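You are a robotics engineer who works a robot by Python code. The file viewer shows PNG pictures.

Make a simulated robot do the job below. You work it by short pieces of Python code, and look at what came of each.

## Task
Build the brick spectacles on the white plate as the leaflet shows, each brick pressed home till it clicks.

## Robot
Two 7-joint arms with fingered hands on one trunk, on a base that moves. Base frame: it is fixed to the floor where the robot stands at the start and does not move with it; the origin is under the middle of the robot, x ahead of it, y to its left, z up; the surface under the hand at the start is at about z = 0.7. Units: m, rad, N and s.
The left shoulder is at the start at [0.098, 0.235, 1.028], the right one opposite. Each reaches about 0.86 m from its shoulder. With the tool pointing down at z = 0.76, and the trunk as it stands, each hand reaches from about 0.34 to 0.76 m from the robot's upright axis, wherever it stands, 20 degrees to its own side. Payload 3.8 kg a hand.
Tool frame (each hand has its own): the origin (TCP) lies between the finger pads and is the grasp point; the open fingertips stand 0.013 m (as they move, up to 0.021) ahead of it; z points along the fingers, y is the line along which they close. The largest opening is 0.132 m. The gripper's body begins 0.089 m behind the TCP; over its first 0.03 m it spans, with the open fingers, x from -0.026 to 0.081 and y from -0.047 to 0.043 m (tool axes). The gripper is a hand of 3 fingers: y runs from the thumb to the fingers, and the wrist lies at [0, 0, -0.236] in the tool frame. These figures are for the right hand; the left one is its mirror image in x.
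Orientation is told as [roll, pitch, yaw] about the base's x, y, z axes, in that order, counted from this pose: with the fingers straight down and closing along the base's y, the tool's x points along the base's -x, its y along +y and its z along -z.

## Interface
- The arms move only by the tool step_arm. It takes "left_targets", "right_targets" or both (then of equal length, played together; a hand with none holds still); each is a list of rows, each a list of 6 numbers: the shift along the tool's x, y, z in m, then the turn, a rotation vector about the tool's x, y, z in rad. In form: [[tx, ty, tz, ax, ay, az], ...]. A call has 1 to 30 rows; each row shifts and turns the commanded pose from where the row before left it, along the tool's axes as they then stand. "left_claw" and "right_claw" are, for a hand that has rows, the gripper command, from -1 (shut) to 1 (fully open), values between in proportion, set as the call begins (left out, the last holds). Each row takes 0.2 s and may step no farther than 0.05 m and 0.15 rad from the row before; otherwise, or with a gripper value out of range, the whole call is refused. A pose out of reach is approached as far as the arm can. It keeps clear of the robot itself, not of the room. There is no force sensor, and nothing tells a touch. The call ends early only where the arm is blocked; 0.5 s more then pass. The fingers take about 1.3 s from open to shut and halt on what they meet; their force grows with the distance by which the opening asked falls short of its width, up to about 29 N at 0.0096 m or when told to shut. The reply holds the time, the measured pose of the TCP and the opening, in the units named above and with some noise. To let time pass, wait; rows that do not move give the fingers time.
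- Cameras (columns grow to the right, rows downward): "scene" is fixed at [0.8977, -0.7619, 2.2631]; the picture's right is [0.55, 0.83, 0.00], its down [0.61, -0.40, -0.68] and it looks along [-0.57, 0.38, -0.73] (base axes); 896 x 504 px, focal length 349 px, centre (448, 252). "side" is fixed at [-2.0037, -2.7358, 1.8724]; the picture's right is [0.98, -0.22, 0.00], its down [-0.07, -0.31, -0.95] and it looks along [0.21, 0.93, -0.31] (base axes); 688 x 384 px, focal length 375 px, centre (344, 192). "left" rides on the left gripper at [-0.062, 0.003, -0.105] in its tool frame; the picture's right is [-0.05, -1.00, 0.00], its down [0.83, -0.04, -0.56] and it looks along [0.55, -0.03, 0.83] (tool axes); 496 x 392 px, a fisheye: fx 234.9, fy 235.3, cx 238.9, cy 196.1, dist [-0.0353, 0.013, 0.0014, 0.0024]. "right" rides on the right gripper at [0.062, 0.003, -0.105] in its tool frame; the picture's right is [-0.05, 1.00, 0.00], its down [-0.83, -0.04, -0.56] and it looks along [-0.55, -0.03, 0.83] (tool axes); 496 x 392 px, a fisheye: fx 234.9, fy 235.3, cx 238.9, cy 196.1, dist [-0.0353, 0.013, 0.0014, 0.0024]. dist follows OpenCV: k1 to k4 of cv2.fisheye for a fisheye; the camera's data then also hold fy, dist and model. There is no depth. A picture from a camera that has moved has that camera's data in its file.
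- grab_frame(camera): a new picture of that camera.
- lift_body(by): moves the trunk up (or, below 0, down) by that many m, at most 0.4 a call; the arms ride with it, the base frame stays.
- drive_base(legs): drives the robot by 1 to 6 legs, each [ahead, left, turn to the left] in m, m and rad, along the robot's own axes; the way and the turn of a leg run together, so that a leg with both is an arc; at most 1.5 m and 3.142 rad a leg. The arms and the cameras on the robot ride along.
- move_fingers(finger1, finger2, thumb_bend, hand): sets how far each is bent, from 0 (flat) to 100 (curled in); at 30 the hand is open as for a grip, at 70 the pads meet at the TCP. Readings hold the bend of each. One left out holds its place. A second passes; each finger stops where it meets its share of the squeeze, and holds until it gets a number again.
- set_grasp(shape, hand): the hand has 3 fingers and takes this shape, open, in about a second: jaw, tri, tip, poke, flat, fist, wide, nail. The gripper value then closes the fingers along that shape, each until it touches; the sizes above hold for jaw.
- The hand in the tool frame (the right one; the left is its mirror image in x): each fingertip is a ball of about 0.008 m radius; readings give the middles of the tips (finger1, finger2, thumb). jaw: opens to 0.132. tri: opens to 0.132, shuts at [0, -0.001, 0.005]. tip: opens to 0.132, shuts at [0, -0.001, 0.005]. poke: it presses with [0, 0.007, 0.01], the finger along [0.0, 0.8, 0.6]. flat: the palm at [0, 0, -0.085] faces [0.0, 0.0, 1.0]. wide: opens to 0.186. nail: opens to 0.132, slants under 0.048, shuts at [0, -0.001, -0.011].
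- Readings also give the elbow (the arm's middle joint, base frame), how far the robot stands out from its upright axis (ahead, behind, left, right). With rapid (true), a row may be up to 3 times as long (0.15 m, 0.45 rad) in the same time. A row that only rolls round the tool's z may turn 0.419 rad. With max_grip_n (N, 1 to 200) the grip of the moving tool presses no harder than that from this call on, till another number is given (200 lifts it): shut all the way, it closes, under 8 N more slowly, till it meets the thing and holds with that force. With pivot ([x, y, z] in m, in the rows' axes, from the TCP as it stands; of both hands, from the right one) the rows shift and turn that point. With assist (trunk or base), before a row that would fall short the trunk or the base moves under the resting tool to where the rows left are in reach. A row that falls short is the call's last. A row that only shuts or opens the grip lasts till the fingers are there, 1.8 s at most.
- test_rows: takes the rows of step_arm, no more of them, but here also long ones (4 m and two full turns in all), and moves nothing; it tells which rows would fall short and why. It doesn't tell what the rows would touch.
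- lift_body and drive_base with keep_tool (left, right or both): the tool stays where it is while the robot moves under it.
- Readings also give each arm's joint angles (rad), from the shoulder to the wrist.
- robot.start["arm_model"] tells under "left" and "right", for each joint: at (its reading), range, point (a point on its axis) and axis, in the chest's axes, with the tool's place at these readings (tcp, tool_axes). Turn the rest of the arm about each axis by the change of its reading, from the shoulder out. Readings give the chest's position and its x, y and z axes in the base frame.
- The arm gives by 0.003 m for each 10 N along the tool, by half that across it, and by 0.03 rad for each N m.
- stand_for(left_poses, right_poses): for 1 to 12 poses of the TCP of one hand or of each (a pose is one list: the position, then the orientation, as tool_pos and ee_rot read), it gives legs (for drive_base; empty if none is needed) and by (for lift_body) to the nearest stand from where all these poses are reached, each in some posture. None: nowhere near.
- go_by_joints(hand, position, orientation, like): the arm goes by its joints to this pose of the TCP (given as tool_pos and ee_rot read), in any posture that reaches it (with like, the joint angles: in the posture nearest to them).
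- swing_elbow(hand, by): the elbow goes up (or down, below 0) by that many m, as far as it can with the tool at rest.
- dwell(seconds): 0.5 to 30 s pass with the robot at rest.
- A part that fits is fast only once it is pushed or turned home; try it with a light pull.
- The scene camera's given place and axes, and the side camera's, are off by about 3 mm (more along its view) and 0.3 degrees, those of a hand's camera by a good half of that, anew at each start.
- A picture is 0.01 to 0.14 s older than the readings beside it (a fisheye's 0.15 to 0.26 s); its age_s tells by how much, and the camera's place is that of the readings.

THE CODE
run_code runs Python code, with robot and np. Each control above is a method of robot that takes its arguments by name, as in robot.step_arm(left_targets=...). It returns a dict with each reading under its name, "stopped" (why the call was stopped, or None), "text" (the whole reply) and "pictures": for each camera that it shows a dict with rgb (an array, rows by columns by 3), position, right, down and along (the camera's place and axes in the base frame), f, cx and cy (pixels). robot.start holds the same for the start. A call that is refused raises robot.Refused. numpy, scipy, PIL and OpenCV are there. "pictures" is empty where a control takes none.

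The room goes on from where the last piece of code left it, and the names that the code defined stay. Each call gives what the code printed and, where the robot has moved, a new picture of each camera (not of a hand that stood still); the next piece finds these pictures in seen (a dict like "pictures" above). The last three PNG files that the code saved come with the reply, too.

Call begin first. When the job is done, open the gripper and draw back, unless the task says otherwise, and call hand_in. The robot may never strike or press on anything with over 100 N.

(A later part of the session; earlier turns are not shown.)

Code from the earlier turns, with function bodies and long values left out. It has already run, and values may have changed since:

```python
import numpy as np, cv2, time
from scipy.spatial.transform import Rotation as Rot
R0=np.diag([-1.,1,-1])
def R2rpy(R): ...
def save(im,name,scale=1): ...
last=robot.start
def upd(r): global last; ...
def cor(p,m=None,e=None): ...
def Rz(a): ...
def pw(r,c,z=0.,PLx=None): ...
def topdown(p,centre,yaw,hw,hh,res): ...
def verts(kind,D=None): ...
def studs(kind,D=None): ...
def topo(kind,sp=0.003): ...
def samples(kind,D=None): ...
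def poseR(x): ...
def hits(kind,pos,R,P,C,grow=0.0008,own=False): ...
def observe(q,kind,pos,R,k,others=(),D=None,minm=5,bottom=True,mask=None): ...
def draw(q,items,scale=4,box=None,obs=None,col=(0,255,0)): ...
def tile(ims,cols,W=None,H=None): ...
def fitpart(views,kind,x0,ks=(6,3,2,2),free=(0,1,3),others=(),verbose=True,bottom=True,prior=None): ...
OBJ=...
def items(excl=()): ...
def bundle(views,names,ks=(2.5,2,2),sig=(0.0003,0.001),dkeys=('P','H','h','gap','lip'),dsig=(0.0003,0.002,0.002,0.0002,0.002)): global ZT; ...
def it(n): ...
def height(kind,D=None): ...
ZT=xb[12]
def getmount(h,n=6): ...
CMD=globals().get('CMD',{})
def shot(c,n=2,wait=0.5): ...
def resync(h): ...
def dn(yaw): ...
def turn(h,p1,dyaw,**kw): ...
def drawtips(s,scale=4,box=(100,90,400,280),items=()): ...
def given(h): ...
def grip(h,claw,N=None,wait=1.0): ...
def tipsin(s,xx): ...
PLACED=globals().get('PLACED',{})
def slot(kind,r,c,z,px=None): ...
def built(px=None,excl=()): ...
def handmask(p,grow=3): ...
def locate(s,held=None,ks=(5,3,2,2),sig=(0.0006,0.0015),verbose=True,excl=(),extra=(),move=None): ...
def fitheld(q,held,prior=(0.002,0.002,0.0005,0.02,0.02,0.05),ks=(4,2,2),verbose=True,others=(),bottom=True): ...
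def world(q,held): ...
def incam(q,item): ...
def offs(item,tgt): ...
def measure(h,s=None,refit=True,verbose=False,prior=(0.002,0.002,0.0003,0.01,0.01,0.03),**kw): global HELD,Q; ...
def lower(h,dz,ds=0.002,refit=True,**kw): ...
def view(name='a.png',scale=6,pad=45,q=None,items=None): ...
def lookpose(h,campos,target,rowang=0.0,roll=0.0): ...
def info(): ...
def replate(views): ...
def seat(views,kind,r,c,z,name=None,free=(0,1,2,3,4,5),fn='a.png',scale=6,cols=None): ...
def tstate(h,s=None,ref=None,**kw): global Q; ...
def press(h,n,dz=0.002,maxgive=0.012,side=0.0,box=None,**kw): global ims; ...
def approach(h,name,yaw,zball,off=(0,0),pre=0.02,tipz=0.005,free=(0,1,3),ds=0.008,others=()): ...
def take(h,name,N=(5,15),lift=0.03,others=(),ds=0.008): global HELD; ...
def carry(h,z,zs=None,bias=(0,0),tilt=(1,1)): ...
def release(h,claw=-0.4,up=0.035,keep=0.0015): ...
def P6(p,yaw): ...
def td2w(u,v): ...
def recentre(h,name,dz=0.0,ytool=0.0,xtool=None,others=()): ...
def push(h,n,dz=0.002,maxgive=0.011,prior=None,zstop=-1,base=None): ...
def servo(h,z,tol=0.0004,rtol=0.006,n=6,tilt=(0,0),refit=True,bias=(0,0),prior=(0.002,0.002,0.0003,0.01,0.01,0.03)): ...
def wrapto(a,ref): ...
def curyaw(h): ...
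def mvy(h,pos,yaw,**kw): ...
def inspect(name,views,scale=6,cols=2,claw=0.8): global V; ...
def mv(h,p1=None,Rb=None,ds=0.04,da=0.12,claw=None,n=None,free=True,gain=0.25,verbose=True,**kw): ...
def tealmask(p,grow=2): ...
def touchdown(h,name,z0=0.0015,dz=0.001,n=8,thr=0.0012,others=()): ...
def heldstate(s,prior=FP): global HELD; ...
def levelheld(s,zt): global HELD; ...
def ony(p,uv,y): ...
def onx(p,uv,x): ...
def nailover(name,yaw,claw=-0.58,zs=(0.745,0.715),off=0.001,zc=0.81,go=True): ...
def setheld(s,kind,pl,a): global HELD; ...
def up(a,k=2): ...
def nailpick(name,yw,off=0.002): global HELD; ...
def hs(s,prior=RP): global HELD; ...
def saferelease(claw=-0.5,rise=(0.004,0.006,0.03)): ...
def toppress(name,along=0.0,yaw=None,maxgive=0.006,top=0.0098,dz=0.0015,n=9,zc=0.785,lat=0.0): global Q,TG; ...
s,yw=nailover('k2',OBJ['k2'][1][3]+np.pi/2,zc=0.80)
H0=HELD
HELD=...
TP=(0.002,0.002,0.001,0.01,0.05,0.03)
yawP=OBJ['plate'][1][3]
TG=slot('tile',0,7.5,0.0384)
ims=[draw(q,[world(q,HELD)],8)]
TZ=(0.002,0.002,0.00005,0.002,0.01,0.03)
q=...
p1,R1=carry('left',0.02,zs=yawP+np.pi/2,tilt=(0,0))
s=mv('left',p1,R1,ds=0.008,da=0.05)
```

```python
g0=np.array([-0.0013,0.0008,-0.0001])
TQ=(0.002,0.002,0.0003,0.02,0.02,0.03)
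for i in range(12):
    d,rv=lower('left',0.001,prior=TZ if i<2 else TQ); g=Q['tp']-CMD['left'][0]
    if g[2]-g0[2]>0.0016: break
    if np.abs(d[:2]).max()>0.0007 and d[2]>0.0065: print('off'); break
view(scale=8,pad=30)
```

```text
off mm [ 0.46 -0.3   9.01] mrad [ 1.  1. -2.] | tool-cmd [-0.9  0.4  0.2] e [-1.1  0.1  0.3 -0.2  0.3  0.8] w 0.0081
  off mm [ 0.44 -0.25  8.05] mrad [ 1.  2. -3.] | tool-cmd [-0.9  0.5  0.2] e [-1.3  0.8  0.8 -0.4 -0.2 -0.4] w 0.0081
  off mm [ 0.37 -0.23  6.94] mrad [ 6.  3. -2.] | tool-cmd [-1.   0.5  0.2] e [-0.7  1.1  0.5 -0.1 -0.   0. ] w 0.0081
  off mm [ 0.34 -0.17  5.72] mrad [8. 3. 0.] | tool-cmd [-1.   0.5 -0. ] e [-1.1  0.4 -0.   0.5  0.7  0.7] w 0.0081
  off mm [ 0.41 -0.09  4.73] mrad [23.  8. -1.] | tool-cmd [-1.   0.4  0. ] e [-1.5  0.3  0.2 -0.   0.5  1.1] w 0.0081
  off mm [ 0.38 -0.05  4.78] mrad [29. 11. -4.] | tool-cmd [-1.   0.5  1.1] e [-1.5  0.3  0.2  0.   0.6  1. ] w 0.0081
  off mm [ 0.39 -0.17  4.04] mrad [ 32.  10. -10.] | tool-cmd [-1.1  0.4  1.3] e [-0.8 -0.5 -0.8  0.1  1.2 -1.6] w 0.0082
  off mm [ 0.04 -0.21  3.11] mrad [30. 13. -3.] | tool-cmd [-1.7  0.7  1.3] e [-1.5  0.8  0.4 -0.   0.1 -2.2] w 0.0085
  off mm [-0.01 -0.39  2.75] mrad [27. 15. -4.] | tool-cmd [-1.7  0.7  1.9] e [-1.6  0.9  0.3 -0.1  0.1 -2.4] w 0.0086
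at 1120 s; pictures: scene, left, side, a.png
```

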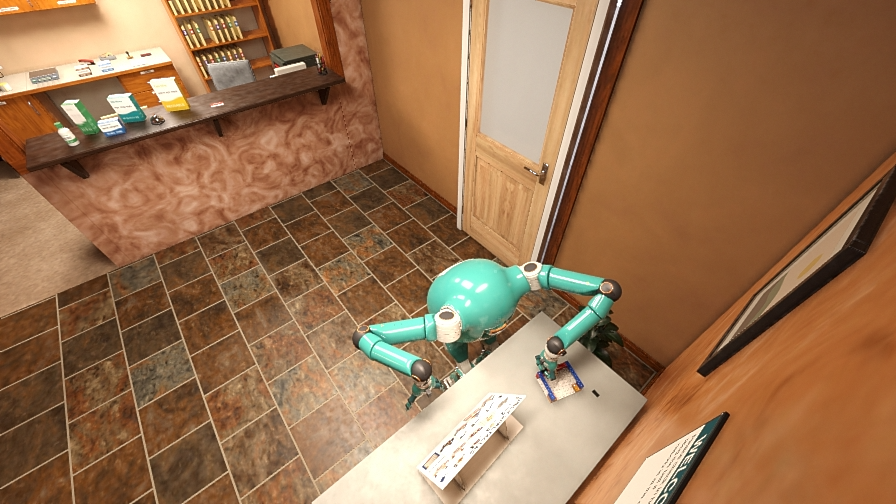

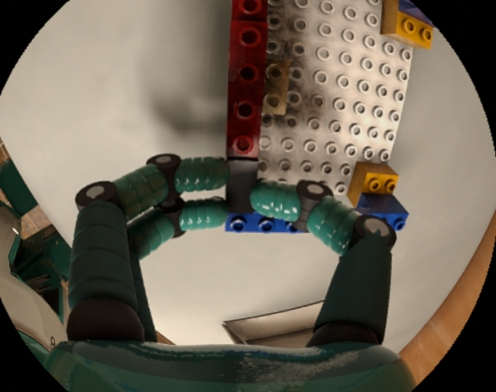

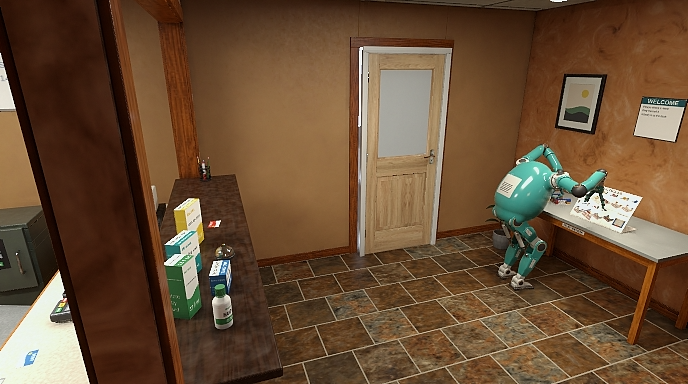

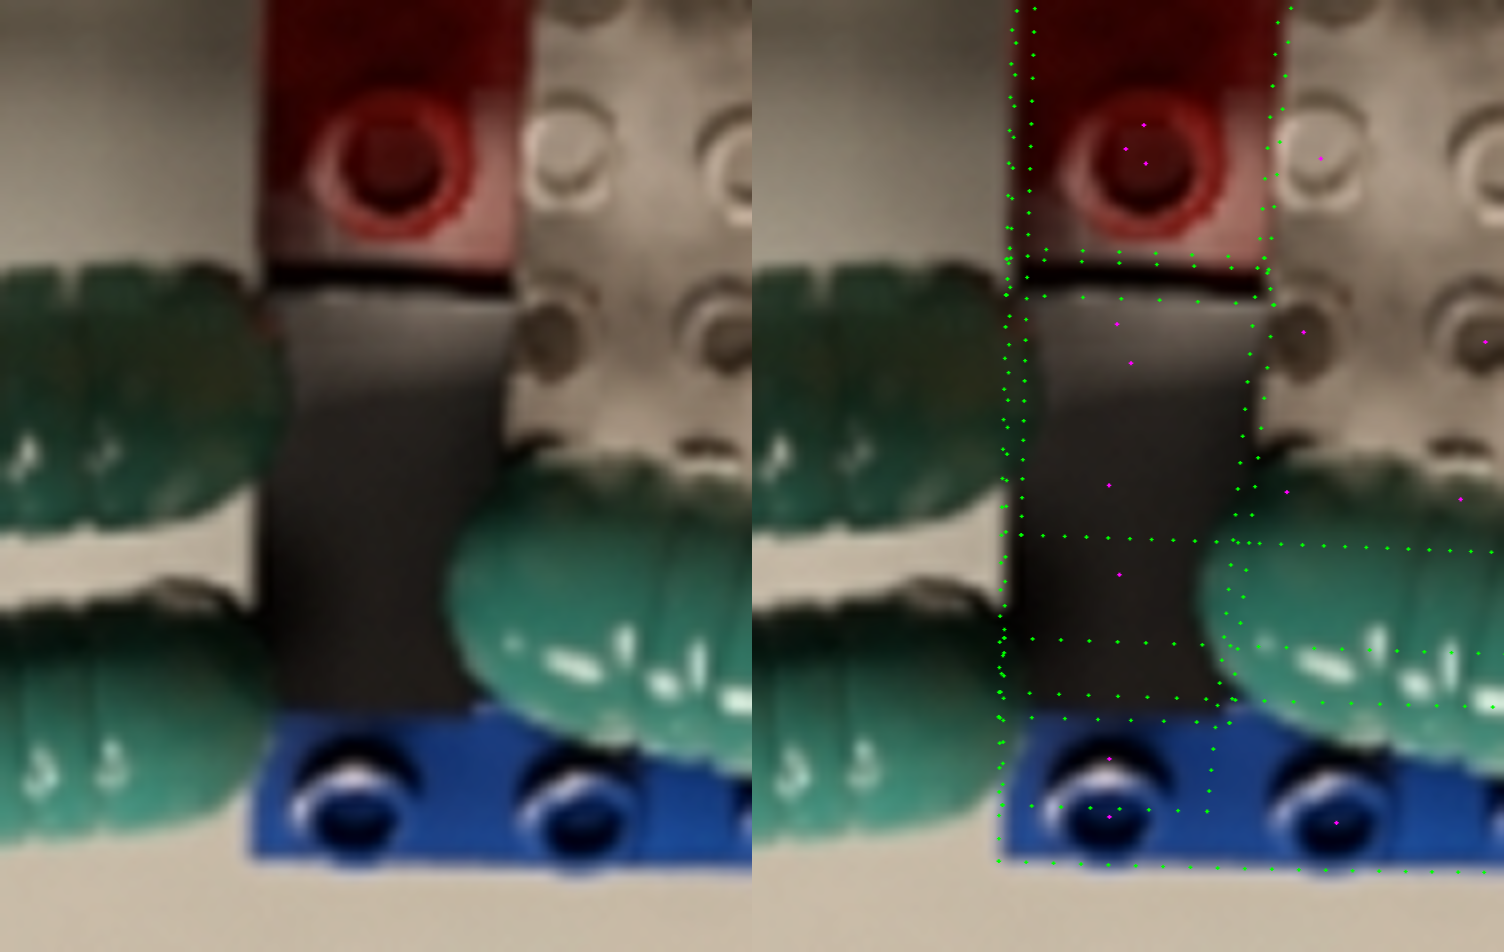

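```python
for i in range(7):
    d,rv=lower('left',0.001,prior=TQ); g=Q['tp']-CMD['left'][0]
    if g[2]-g0[2]>0.0042 or (d[2]<0.0002 and g[2]-g0[2]>0.0025): break
view(scale=8,pad=30)
```

```text
off mm [-0.07 -0.44  2.56] mrad [22. 14. -3.] | tool-cmd [-1.8  0.7  2.7] e [-1.6  1.7 -0.3  0.4  1.  -2.9] w 0.0092
  off mm [-0.15 -0.29  1.51] mrad [18. 14. -5.] | tool-cmd [-1.8  0.8  2.7] e [-1.   1.5 -1.2  0.9  1.4 -3.1] w 0.0086
  off mm [-0.15 -0.28  0.4 ] mrad [19. 12. -5.] | tool-cmd [-1.7  0.8  2.6] e [ 0.5  0.6  0.2  0.1  0.5 -1.8] w 0.0089
  off mm [-0.07 -0.46 -0.17] mrad [ 9. 12. -5.] | tool-cmd [-1.8  0.8  2.9] e [ 0.1  1.2 -0.1  0.5  0.3 -2.9] w 0.0091
at 1124 s; pictures: scene, side, a.png
```

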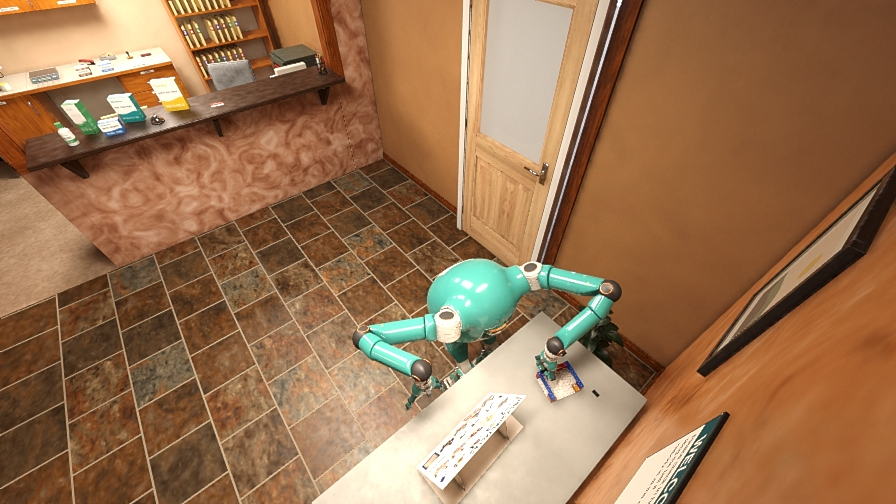

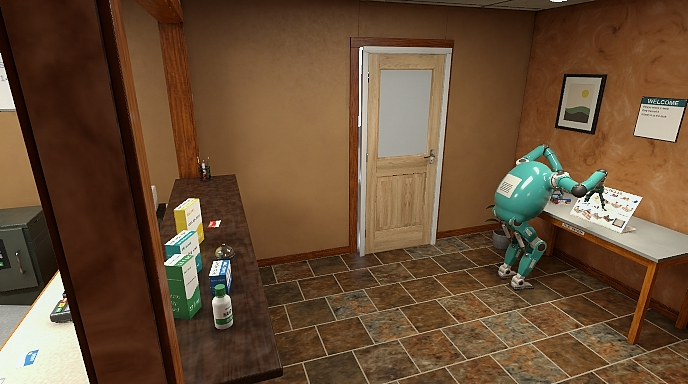

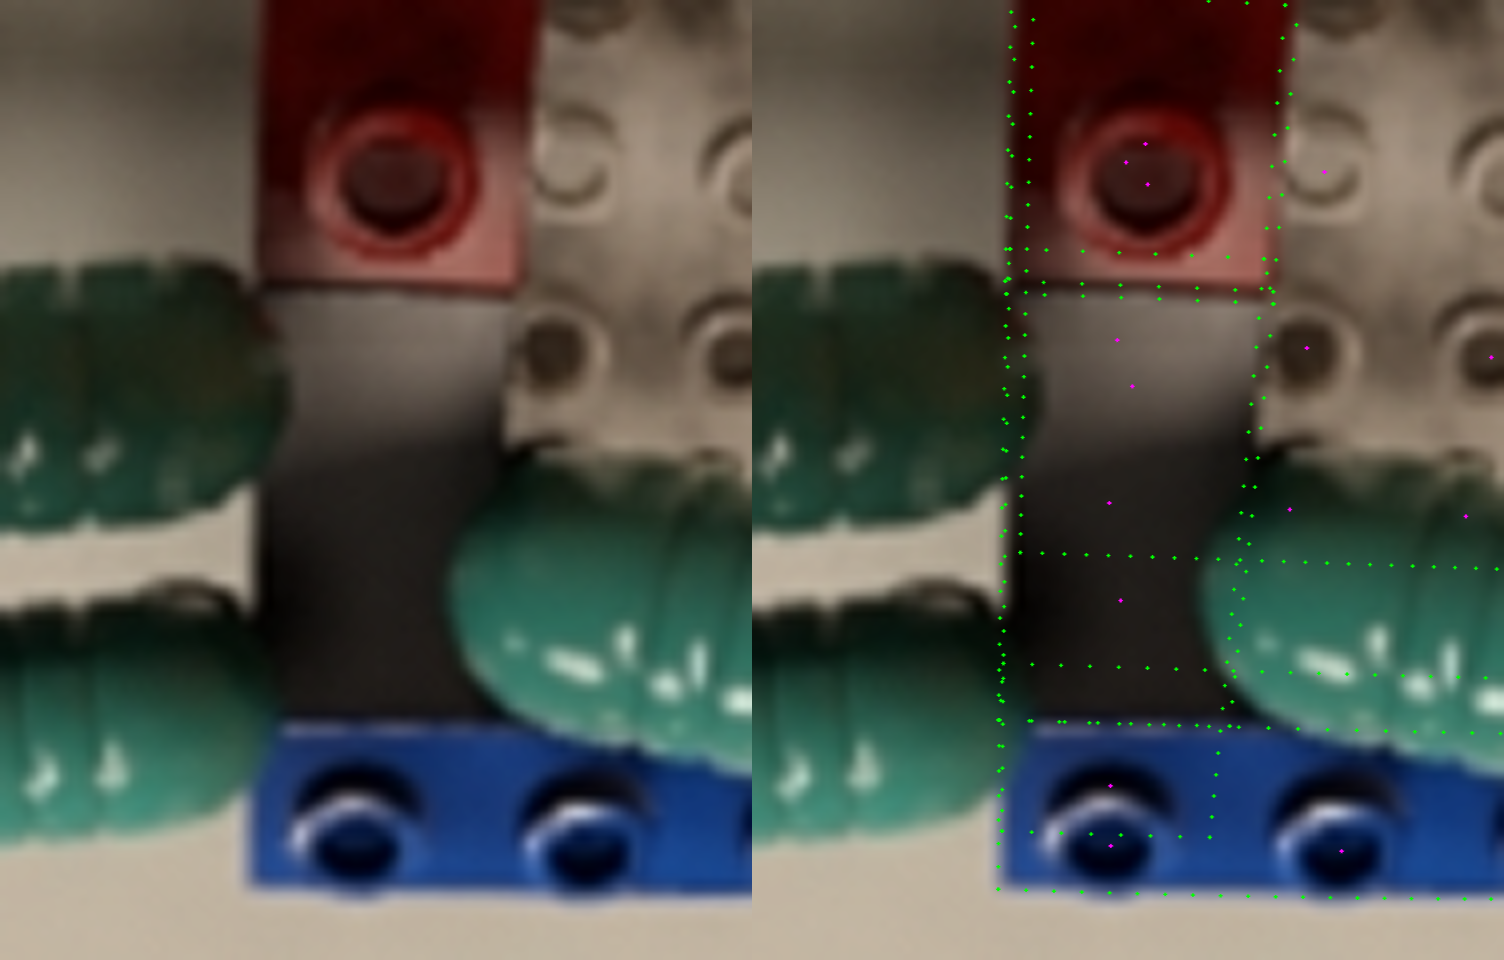

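```python
s=saferelease(claw=-0.52)
import shutil; 
PLACED['k2']=('tile',0,7.5,0.0384); OBJ.pop('k2')
print(CMD['left'][0])
```

```text
w 0.0309 [[-0.0118, 0.0235, -0.0114], [0.0115, 0.0232, -0.0106], [-0.0004, -0.0261, -0.0111]] [65.0, 65.0, 48.0]
rise 0 plate apparent shift mm [ 1.   0.7 -0. ]
rise 0.004 plate apparent shift mm [ 1.6 -0.6  0.6]
rise 0.006 plate apparent shift mm [ 1.7 -0.  -0.3]
rise 0.03 plate apparent shift mm [ 1.2 -0.6 -0.1]
[ 0.57638957 -0.03020761  0.784359  ]
at 1131 s; pictures: scene, left, side, a.png
```

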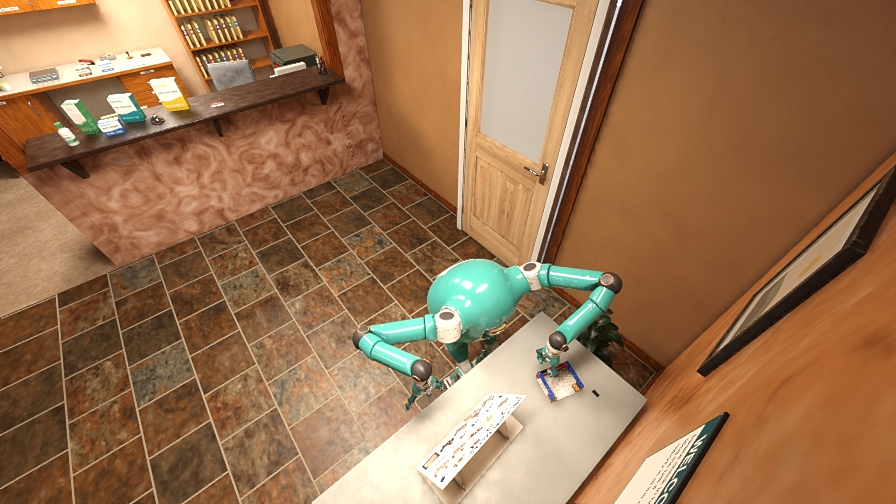

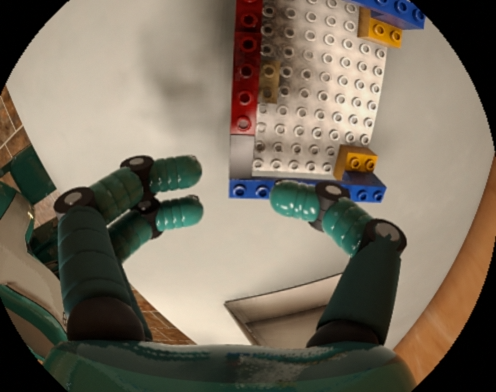

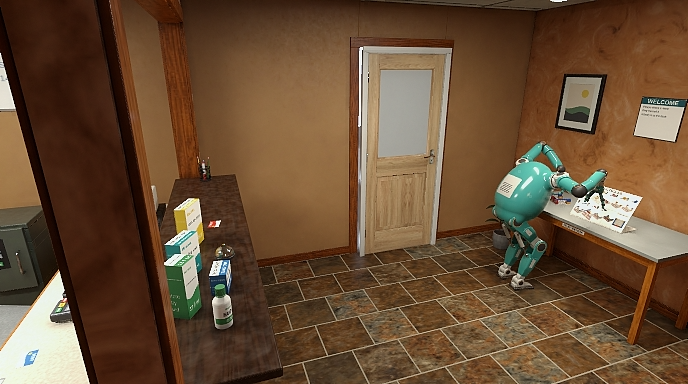

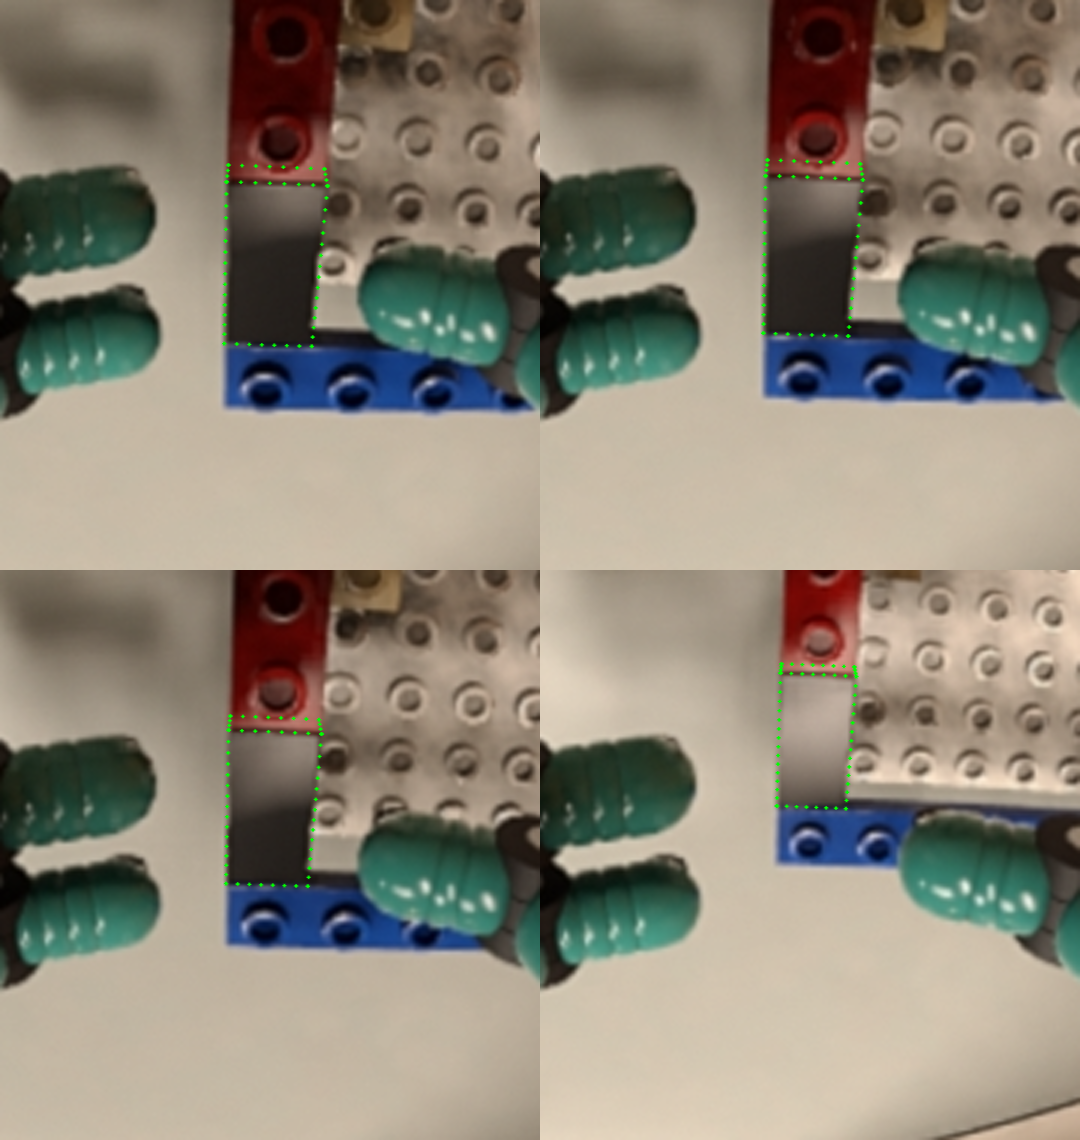

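```python
V=[s]
V.append(mv('left',[0.60,0.04,0.795],verbose=False))
V.append(mv('left',[0.64,0.05,0.795],dn(0.9),verbose=False))
replate(V)
s,yw=nailover('k1',OBJ['k1'][1][3]-np.pi/2,zc=0.795)
print(yw,last['left_joint angles'])
```

```text
plate moved mm/mrad [ 0.9 -0.2  0.2  2.3] scatter [0.5 0.3 0.4 0.8]
w 0.0274 [[-0.0118, 0.0218, -0.0098], [0.0115, 0.0224, -0.0098], [-0.0005, -0.0231, -0.0119]] [66.0, 66.0, 50.0]
tile [0.7724 0.109  0.699  1.5724] n [27] med px 0.27
0.745 fit [0.7724 0.109  0.699  1.5724] shift mm [  3.9  -1.2   0.  -13.9]
tile [0.7731 0.1113 0.699  1.6837] n [17] med px 0.38
0.715 fit [0.7731 0.1113 0.699  1.6837] shift mm [  0.7   2.2   0.  111.3]
0.11293788353451117 [2.18, 1.103, -1.963, 1.511, -1.285, 1.061, -0.82]
at 1142 s; pictures: scene, left, side, a.png
```

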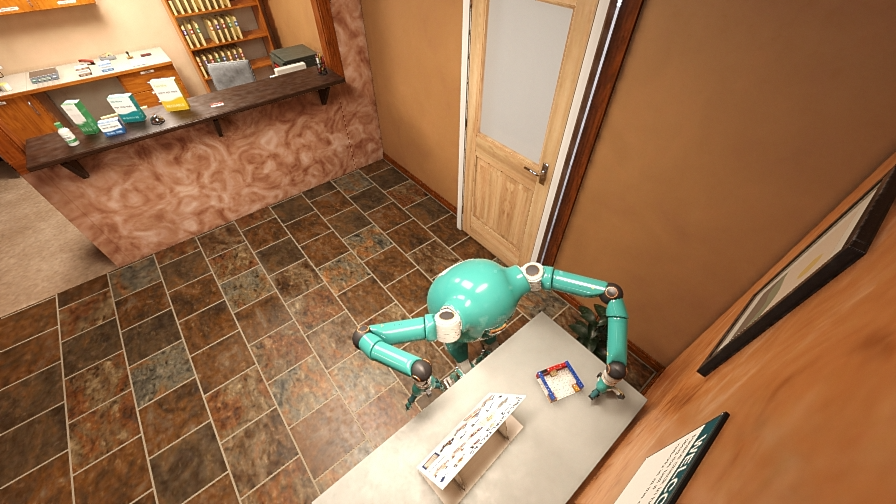

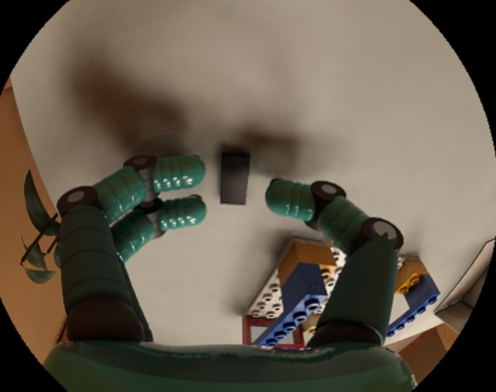

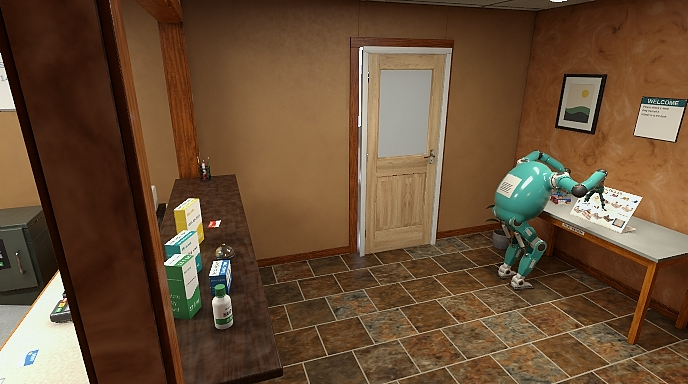

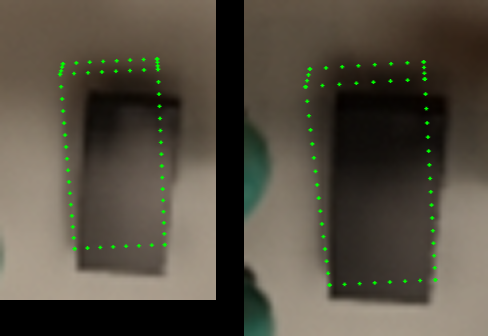

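```python
x=fitpart([s],'tile',np.array([0.7685,0.1102,ZT,1.5863]),ks=(3,2,2,2))
save(draw(cor(s),[('tile',x[:3],poseR(x))],8),'a.png'); print(tipsin(s,x))
```

```text
tile [0.7694 0.1097 0.699  1.5557] n [30] med px 0.1
[[ 21.7 -15.9  25.6]
 [ 21.9   7.5  25.6]
 [-23.4  -5.3  27.8]]
at 1142 s; pictures: a.png
```

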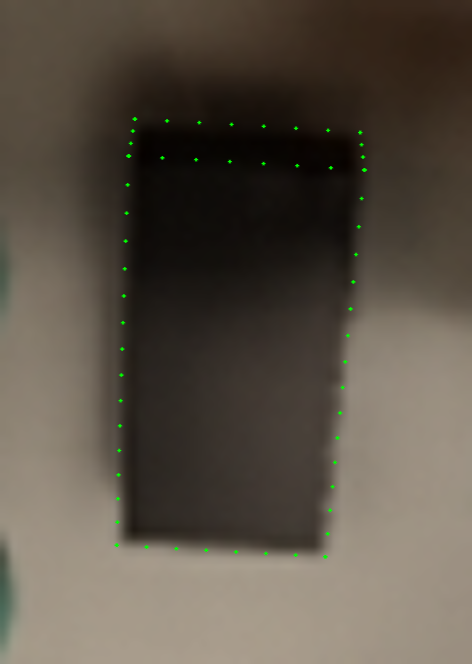

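```python
OBJ['k1'][1]=x; R=dn(x[3]-np.pi/2)
s=mv('left',np.r_[x[:2],ZT+0.007]+R[:,1]*0.0015,R,ds=0.006)
x1=fitpart([s],'tile',x,ks=(2,2,2)); print(tipsin(s,x1))
s=mv('left',np.r_[CMD['left'][0][:2],ZT-0.0002],ds=0.003,free=False)
x1=fitpart([s],'tile',x1,ks=(2,2,2)); print(tipsin(s,x1))
pl=s['tR'].T@(x1[:3]-s['tp']); Rl=R0@s['tR'].T@poseR(x1); a=np.arctan2(Rl[1,0],Rl[0,0]); print('part in tool',pl,a)
assert abs(pl[0])<0.0022 and abs(pl[1])<0.004
grip('left',-1,5,1.0)
s=mv('left',CMD['left'][0]+[0,0,0.015],ds=0.005,free=False)
s=mv('left',CMD['left'][0]+[0,0,0.02],ds=0.008,free=False)
ym=(s['tips'][:2,1].mean()+s['tips'][2,1])/2
setheld(s,'tile',[pl[0],ym,0.002],a)
q=hs(s,TZ); q=hs(s,TZ); H0=HELD; ims=[up(s['rgb'],6)[130*6:240*6,190*6:295*6],draw(q,[world(q,HELD)],8)]
for i in range(3): q=hs(s,(0.002,0.002,0.001,0.03,0.2,0.03))
ims.append(draw(q,[world(q,HELD)],8)); save(tile(ims,3),'a.png')
```

```text
left at [0.7691 0.1117 0.7058] yaw -0.014 err mm [-0.4  0.5 -0.2] mrad [-1.  0.  1.] w 0.0274
tile [0.7678 0.1096 0.699  1.5614] n [24] med px 0.09
[[ 23.8 -13.1  16.6]
 [ 24.5  10.2  16.6]
 [-21.   -1.6  18.8]]
left at [0.7701 0.113  0.6978] yaw -0.014 err mm [ 0.8  1.7 -1. ] mrad [-1. -0.  1.] w 0.0274
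tile [0.7678 0.1096 0.699  1.5614] n [0] med px 0.0
[[ 25.1 -14.1   8.6]
 [ 25.8   9.2   8.6]
 [-19.7  -2.6  10.7]]
part in tool [ 0.00223095 -0.00335508 -0.00120467] 1.5753524695599
Traceback (most recent call last):
  File "code120", line 8, in <module>
    assert abs(pl[0])<0.0022 and abs(pl[1])<0.004
           ^^^^^^^^^^^^^^^^^^^^^^^^^^^^^^^^^^^^^^
AssertionError
at 1144 s; pictures: scene, left, side
```

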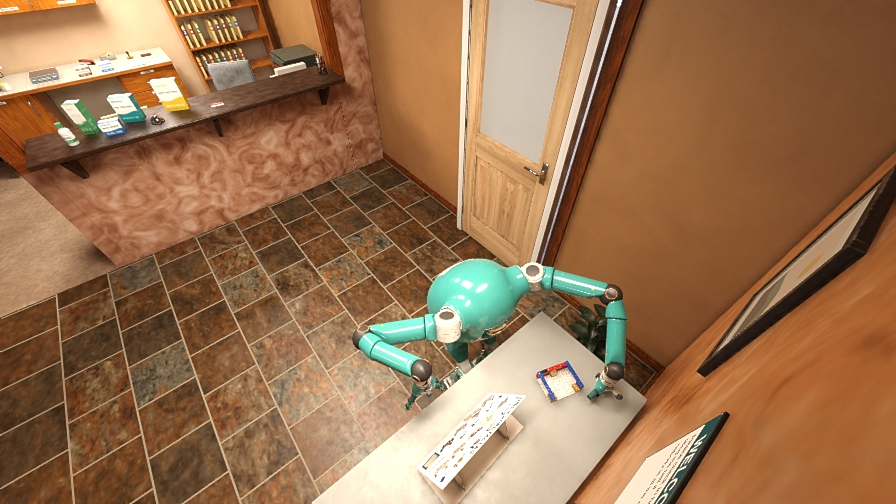

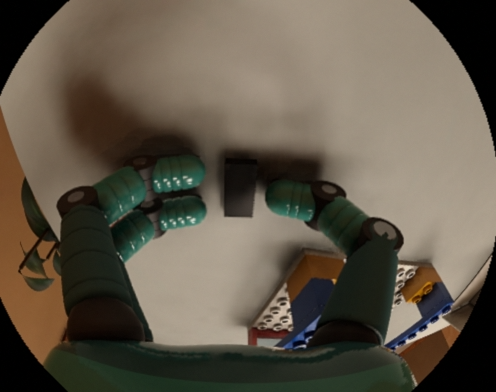

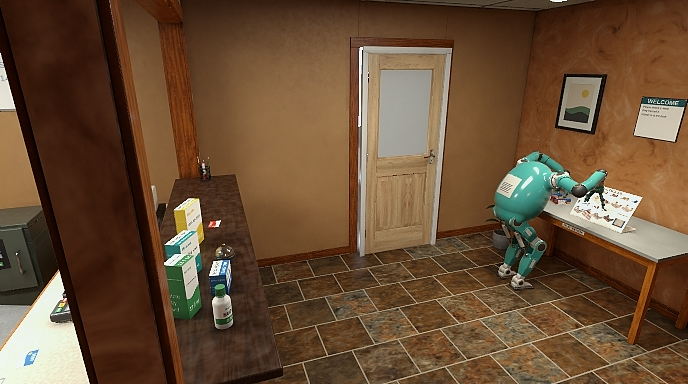

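```python
s=shot('left',n=3); q=cor(s)
best=[]
for dx in (-0.001,0.001):
  for dy in (0,0.0015):
    xx=fitpart([s],'tile',x1+[dx,dy,0,0],ks=(3,2,2)); best.append(xx); print((s['tR'].T@(xx[:3]-s['tp'])*1000).round(1))
save(tile([draw(q,[('tile',b[:3],poseR(b))],8) for b in best],4),'a.png'); print(s['tp'])
```

```text
tile [0.7668 0.1096 0.699  1.5614] n [0] med px 0.0
[ 3.2 -3.4 -1.2]
tile [0.7701 0.1113 0.699  1.5591] n [24] med px 0.17
[-0.1 -1.7 -1.2]
tile [0.7701 0.1113 0.699  1.5592] n [24] med px 0.15
[-0.1 -1.7 -1.2]
tile [0.7701 0.1113 0.699  1.5598] n [25] med px 0.16
[-0.  -1.7 -1.2]
[0.77008872 0.11303629 0.69778158]
at 1145 s; pictures: scene, side
```

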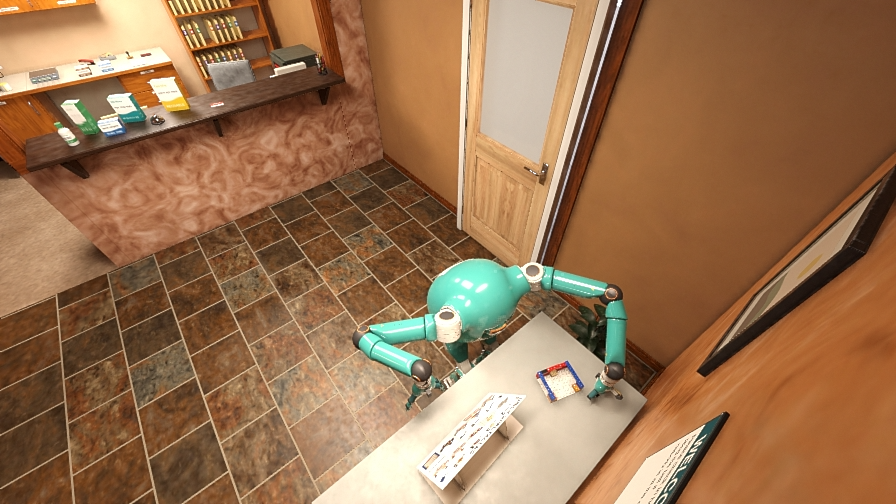

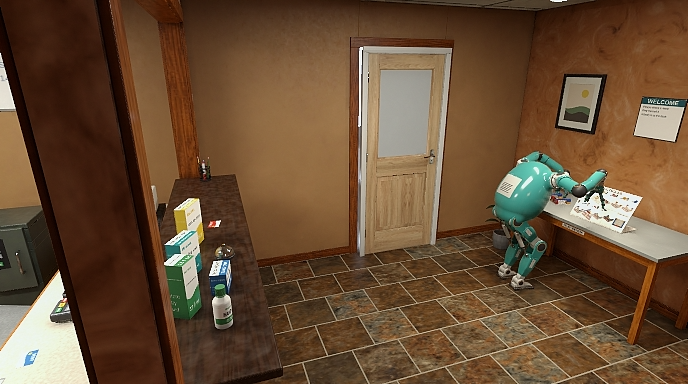

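```python
x1=best[-1]
pl=s['tR'].T@(x1[:3]-s['tp']); Rl=R0@s['tR'].T@poseR(x1); a=np.arctan2(Rl[1,0],Rl[0,0])
s=mv('left',CMD['left'][0]+[0,0,0.0005],free=False)
grip('left',-1,5,1.0)
s=mv('left',CMD['left'][0]+[0,0,0.015],ds=0.005,free=False)
s=mv('left',CMD['left'][0]+[0,0,0.015],ds=0.008,free=False)
ym=(s['tips'][:2,1].mean()+s['tips'][2,1])/2
setheld(s,'tile',[pl[0],ym,0.002],a)
q=hs(s,TZ); q=hs(s,TZ); H0=HELD; ims=[up(s['rgb'],6)[130*6:240*6,190*6:295*6],draw(q,[world(q,HELD)],8)]
for i in range(3): q=hs(s,(0.002,0.002,0.001,0.03,0.2,0.03))
ims.append(draw(q,[world(q,HELD)],8)); save(tile(ims,3),'a.png')
```

```text
left at [0.7701 0.1131 0.6978] yaw -0.014 err mm [ 0.8  1.8 -1.5] mrad [-1. -0.  1.] w 0.0274
w 0.0092 [[-0.0117, 0.0116, -0.0112], [0.012, 0.0117, -0.0111], [0.0, -0.0162, -0.0115]] [73.0, 73.0, 55.0]
left at [0.7716 0.1111 0.7148] yaw -0.013 err mm [ 2.3 -0.2  0.5] mrad [-2. -0.  2.] w 0.0071
left at [0.7701 0.1109 0.7296] yaw -0.014 err mm [ 0.8 -0.4  0.3] mrad [-1.  0.  1.] w 0.0071
 held change [-0.1 -0.9  0.  -0.1 -0.3 -4.7] n 19 cost/n 0.099
in tool [ 0.7 -2.8  1.5] up [ 0. -0. -1.] w 0.0071
 held change [ 0.  -0.   0.  -0.1 -0.4 -1.6] n 19 cost/n 0.093
in tool [ 0.8 -2.8  1.5] up [ 0.    -0.001 -1.   ] w 0.0071
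 held change [  0.    0.1   0.7 -12.6 -21.1  -5.1] n 19 cost/n 0.046
in tool [ 1.  -2.7  2.2] up [ 0.013 -0.022 -1.   ] w 0.0071
 held change [-0.   0.   0.3  0.5 -1.  -1.7] n 19 cost/n 0.02
in tool [ 1.2 -2.7  2.5] up [ 0.013 -0.023 -1.   ] w 0.0071
 held change [-0.   0.   0.2  3.2 -0.6 -0.9] n 19 cost/n 0.015
in tool [ 1.3 -2.7  2.7] up [ 0.009 -0.023 -1.   ] w 0.0071
at 1150 s; pictures: scene, left, side, a.png
```

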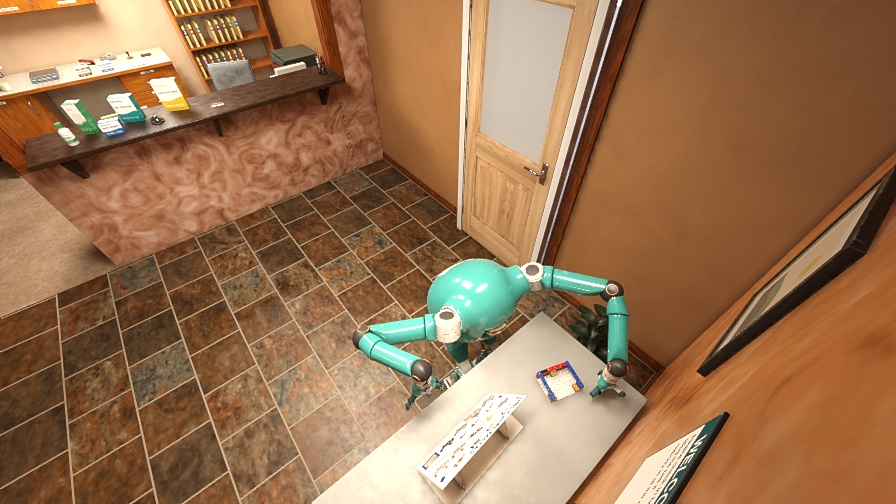

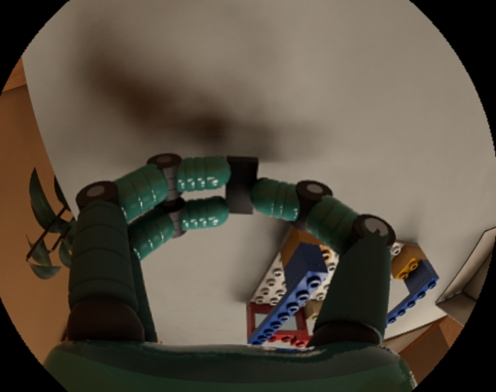

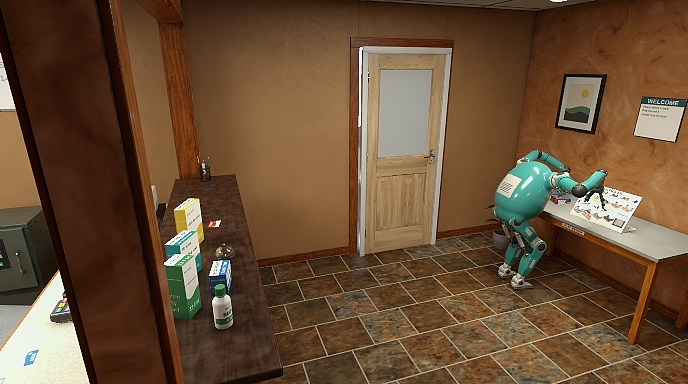

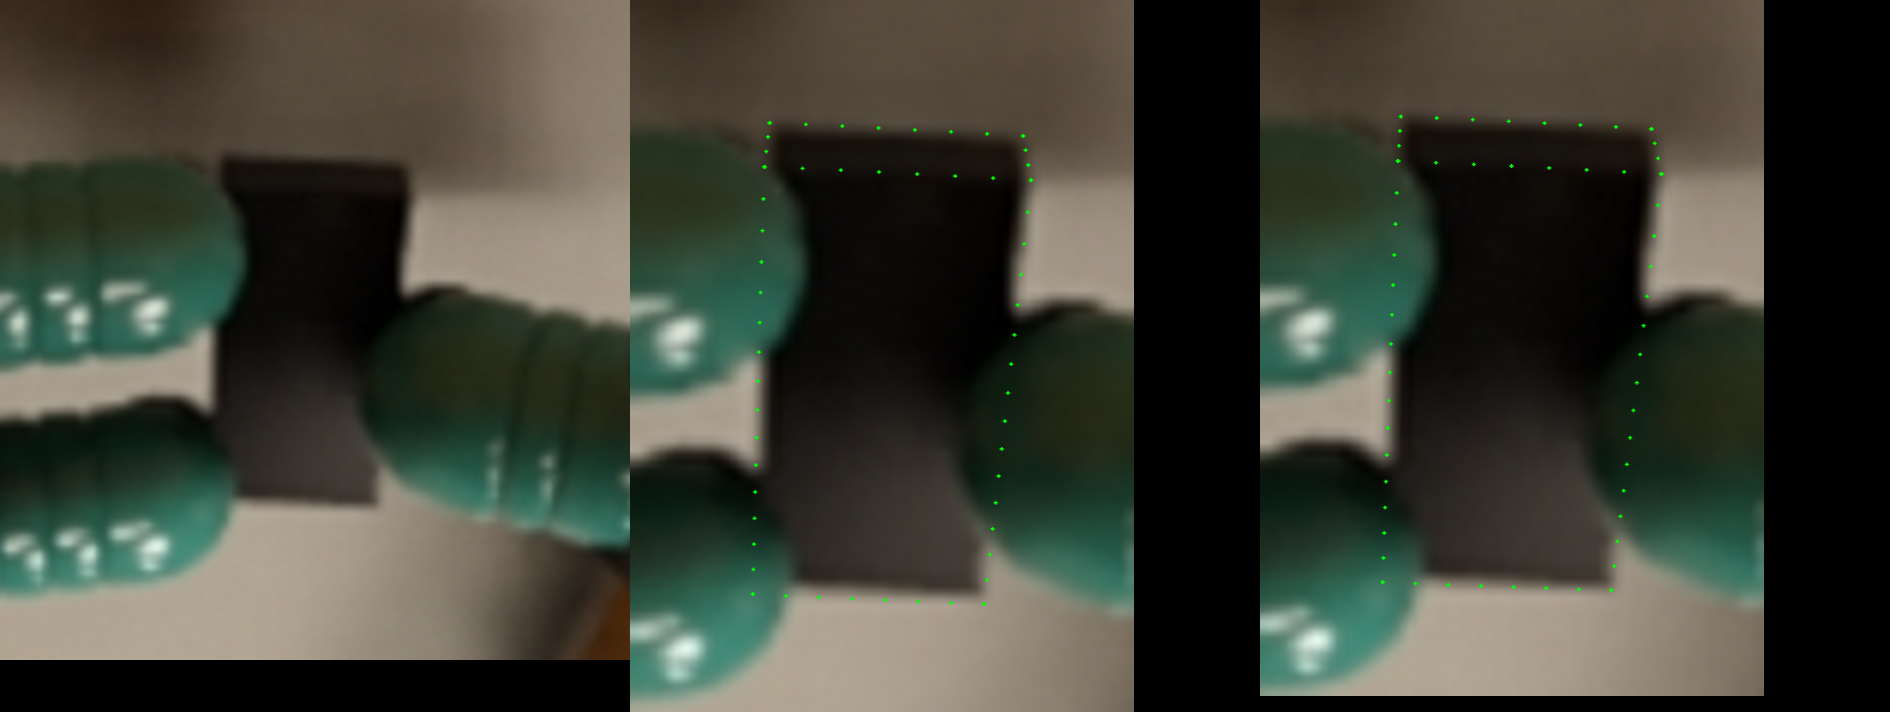

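```python
yawP=OBJ['plate'][1][3]; TG=slot('tile',0,1.5,0.0384); print(TG[1])
s=mv('left',[0.77,0.115,0.778],ds=0.012,verbose=False); q=hs(s,TP)
s=mv('left',np.r_[TG[1][:2]-TG[2][:2,0]*0.025,0.778],dn(yawP+np.pi/2),ds=0.02,da=0.1); q=hs(s,TP); q=hs(s,TP)
levelheld(s,0.002)
for i in range(2): q=hs(s,TZ)
p1,R1=carry('left',0.02,zs=yawP+np.pi/2,tilt=(0,0)); print(p1,R2rpy(R1))
s=mv('left',p1,R1,ds=0.008,da=0.05)
d,rv=measure('left',s,prior=TZ)
d,rv=servo('left',0.013,tol=0.0004,prior=TZ,rtol=0.012,bias=(0,-0.0002))
d,rv=servo('left',0.0092,tol=0.0003,prior=TZ,rtol=0.012,bias=(0,-0.0002))
view(scale=8,pad=30)
```

```text
[0.59993856 0.06276308 0.74398784]
 held change [ 0.   0.   0.3  0.3 -2.1 -0.3] n 19 cost/n 0.02
in tool [ 1.7 -2.9  3.1] up [ 0.009 -0.025 -1.   ] w 0.0071
left at [0.5762 0.0684 0.7778] yaw 1.339 err mm [ 0.6 -0.  -0.2] mrad [ 5.  5. -3.] w 0.008
 held change [-0.9 -0.2 -0.7  1.7  7.1 -6.1] n 23 cost/n 0.146
in tool [ 1.6 -3.8  2. ] up [ 0.008 -0.018 -1.   ] w 0.008
 held change [  0.3  -0.   -0.4  -0.5  -4.3 -12.7] n 23 cost/n 0.115
in tool [ 1.4 -3.5  1.6] up [ 0.008 -0.023 -1.   ] w 0.008
 held change [-0.1 -0.2 -0.  -0.1 -0.9 -5.1] n 23 cost/n 0.122
in tool [ 1.5 -3.6  1.9] up [ 0.    -0.001 -1.   ] w 0.008
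 held change [ 0.   0.  -0.  -0.1 -1.  -3. ] n 23 cost/n 0.12
in tool [ 1.5 -3.5  1.9] up [ 0.    -0.002 -1.   ] w 0.008
[0.5967767  0.06491249 0.76589064] [0.         0.         1.38083008]
left at [0.5967 0.0663 0.7675] yaw 1.38 err mm [-0.1  1.3  1.7] mrad [ 2.  1. -1.] w 0.008
  off mm [-0.91  0.62 20.29] mrad [ 3.  4. 28.] | tool-cmd [-0.1  0.  -0.1] e [-0.1 -1.6 -1.2  0.9  0.3  0.3] w 0.008
  off mm [-0.88  0.75 20.39] mrad [ 3.  2. 33.] | tool-cmd [-0.1  0.1  0. ] e [-0.1 -1.5 -1.2  0.9  0.2 -0.2] w 0.008
  off mm [-0.04  0.12 12.58] mrad [2. 2. 6.] | tool-cmd [ 0.1  0.2 -0.4] e [ 0.4  0.3 -0.2  0.2 -0.2 -0.4] w 0.008
  off mm [-0.14  0.08 12.6 ] mrad [2. 2. 4.] | tool-cmd [ 0.   0.2 -0.4] e [ 0.4  0.2 -0.3  0.3 -0.2 -0.3] w 0.0079
  off mm [-0.39  0.23  9.05] mrad [ 2.  2. 13.] | tool-cmd [-0.3  0.7 -0.6] e [-0.7 -0.4  0.2 -0.2 -0.1  1. ] w 0.0079
  off mm [ 0.54 -0.11  8.97] mrad [1. 0. 5.] | tool-cmd [ 0.3  0.5 -0.7] e [ 0.2 -1.7 -0.   0.2 -0.3  0.5] w 0.0079
  off mm [ 0.52 -0.11  9.02] mrad [ 1. -0.  5.] | tool-cmd [ 0.5  0.4 -0.8] e [ 0.2 -1.8 -0.1  0.2 -0.3  0.6] w 0.0079
  off mm [-0.73 -0.61  9.22] mrad [ 3. -1.  7.] | tool-cmd [-0.5  0.2 -0.6] e [-1.3 -0.9 -0.7  0.1  1.   0. ] w 0.0079
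  off mm [-0.71 -0.61  9.19] mrad [ 3. -1.  8.] | tool-cmd [-0.9  0.1 -0.6] e [-1.2 -0.9 -0.7  0.2  1.  -0. ] w 0.0079
  off mm [ 0.17 -1.15  8.84] mrad [ 1. -1.  3.] | tool-cmd [-0.4 -0.8 -1. ] e [ 0.3 -0.7  0.5 -0.6 -0.6 -0.1] w 0.0079
at 1165 s; pictures: scene, left, side, a.png
```

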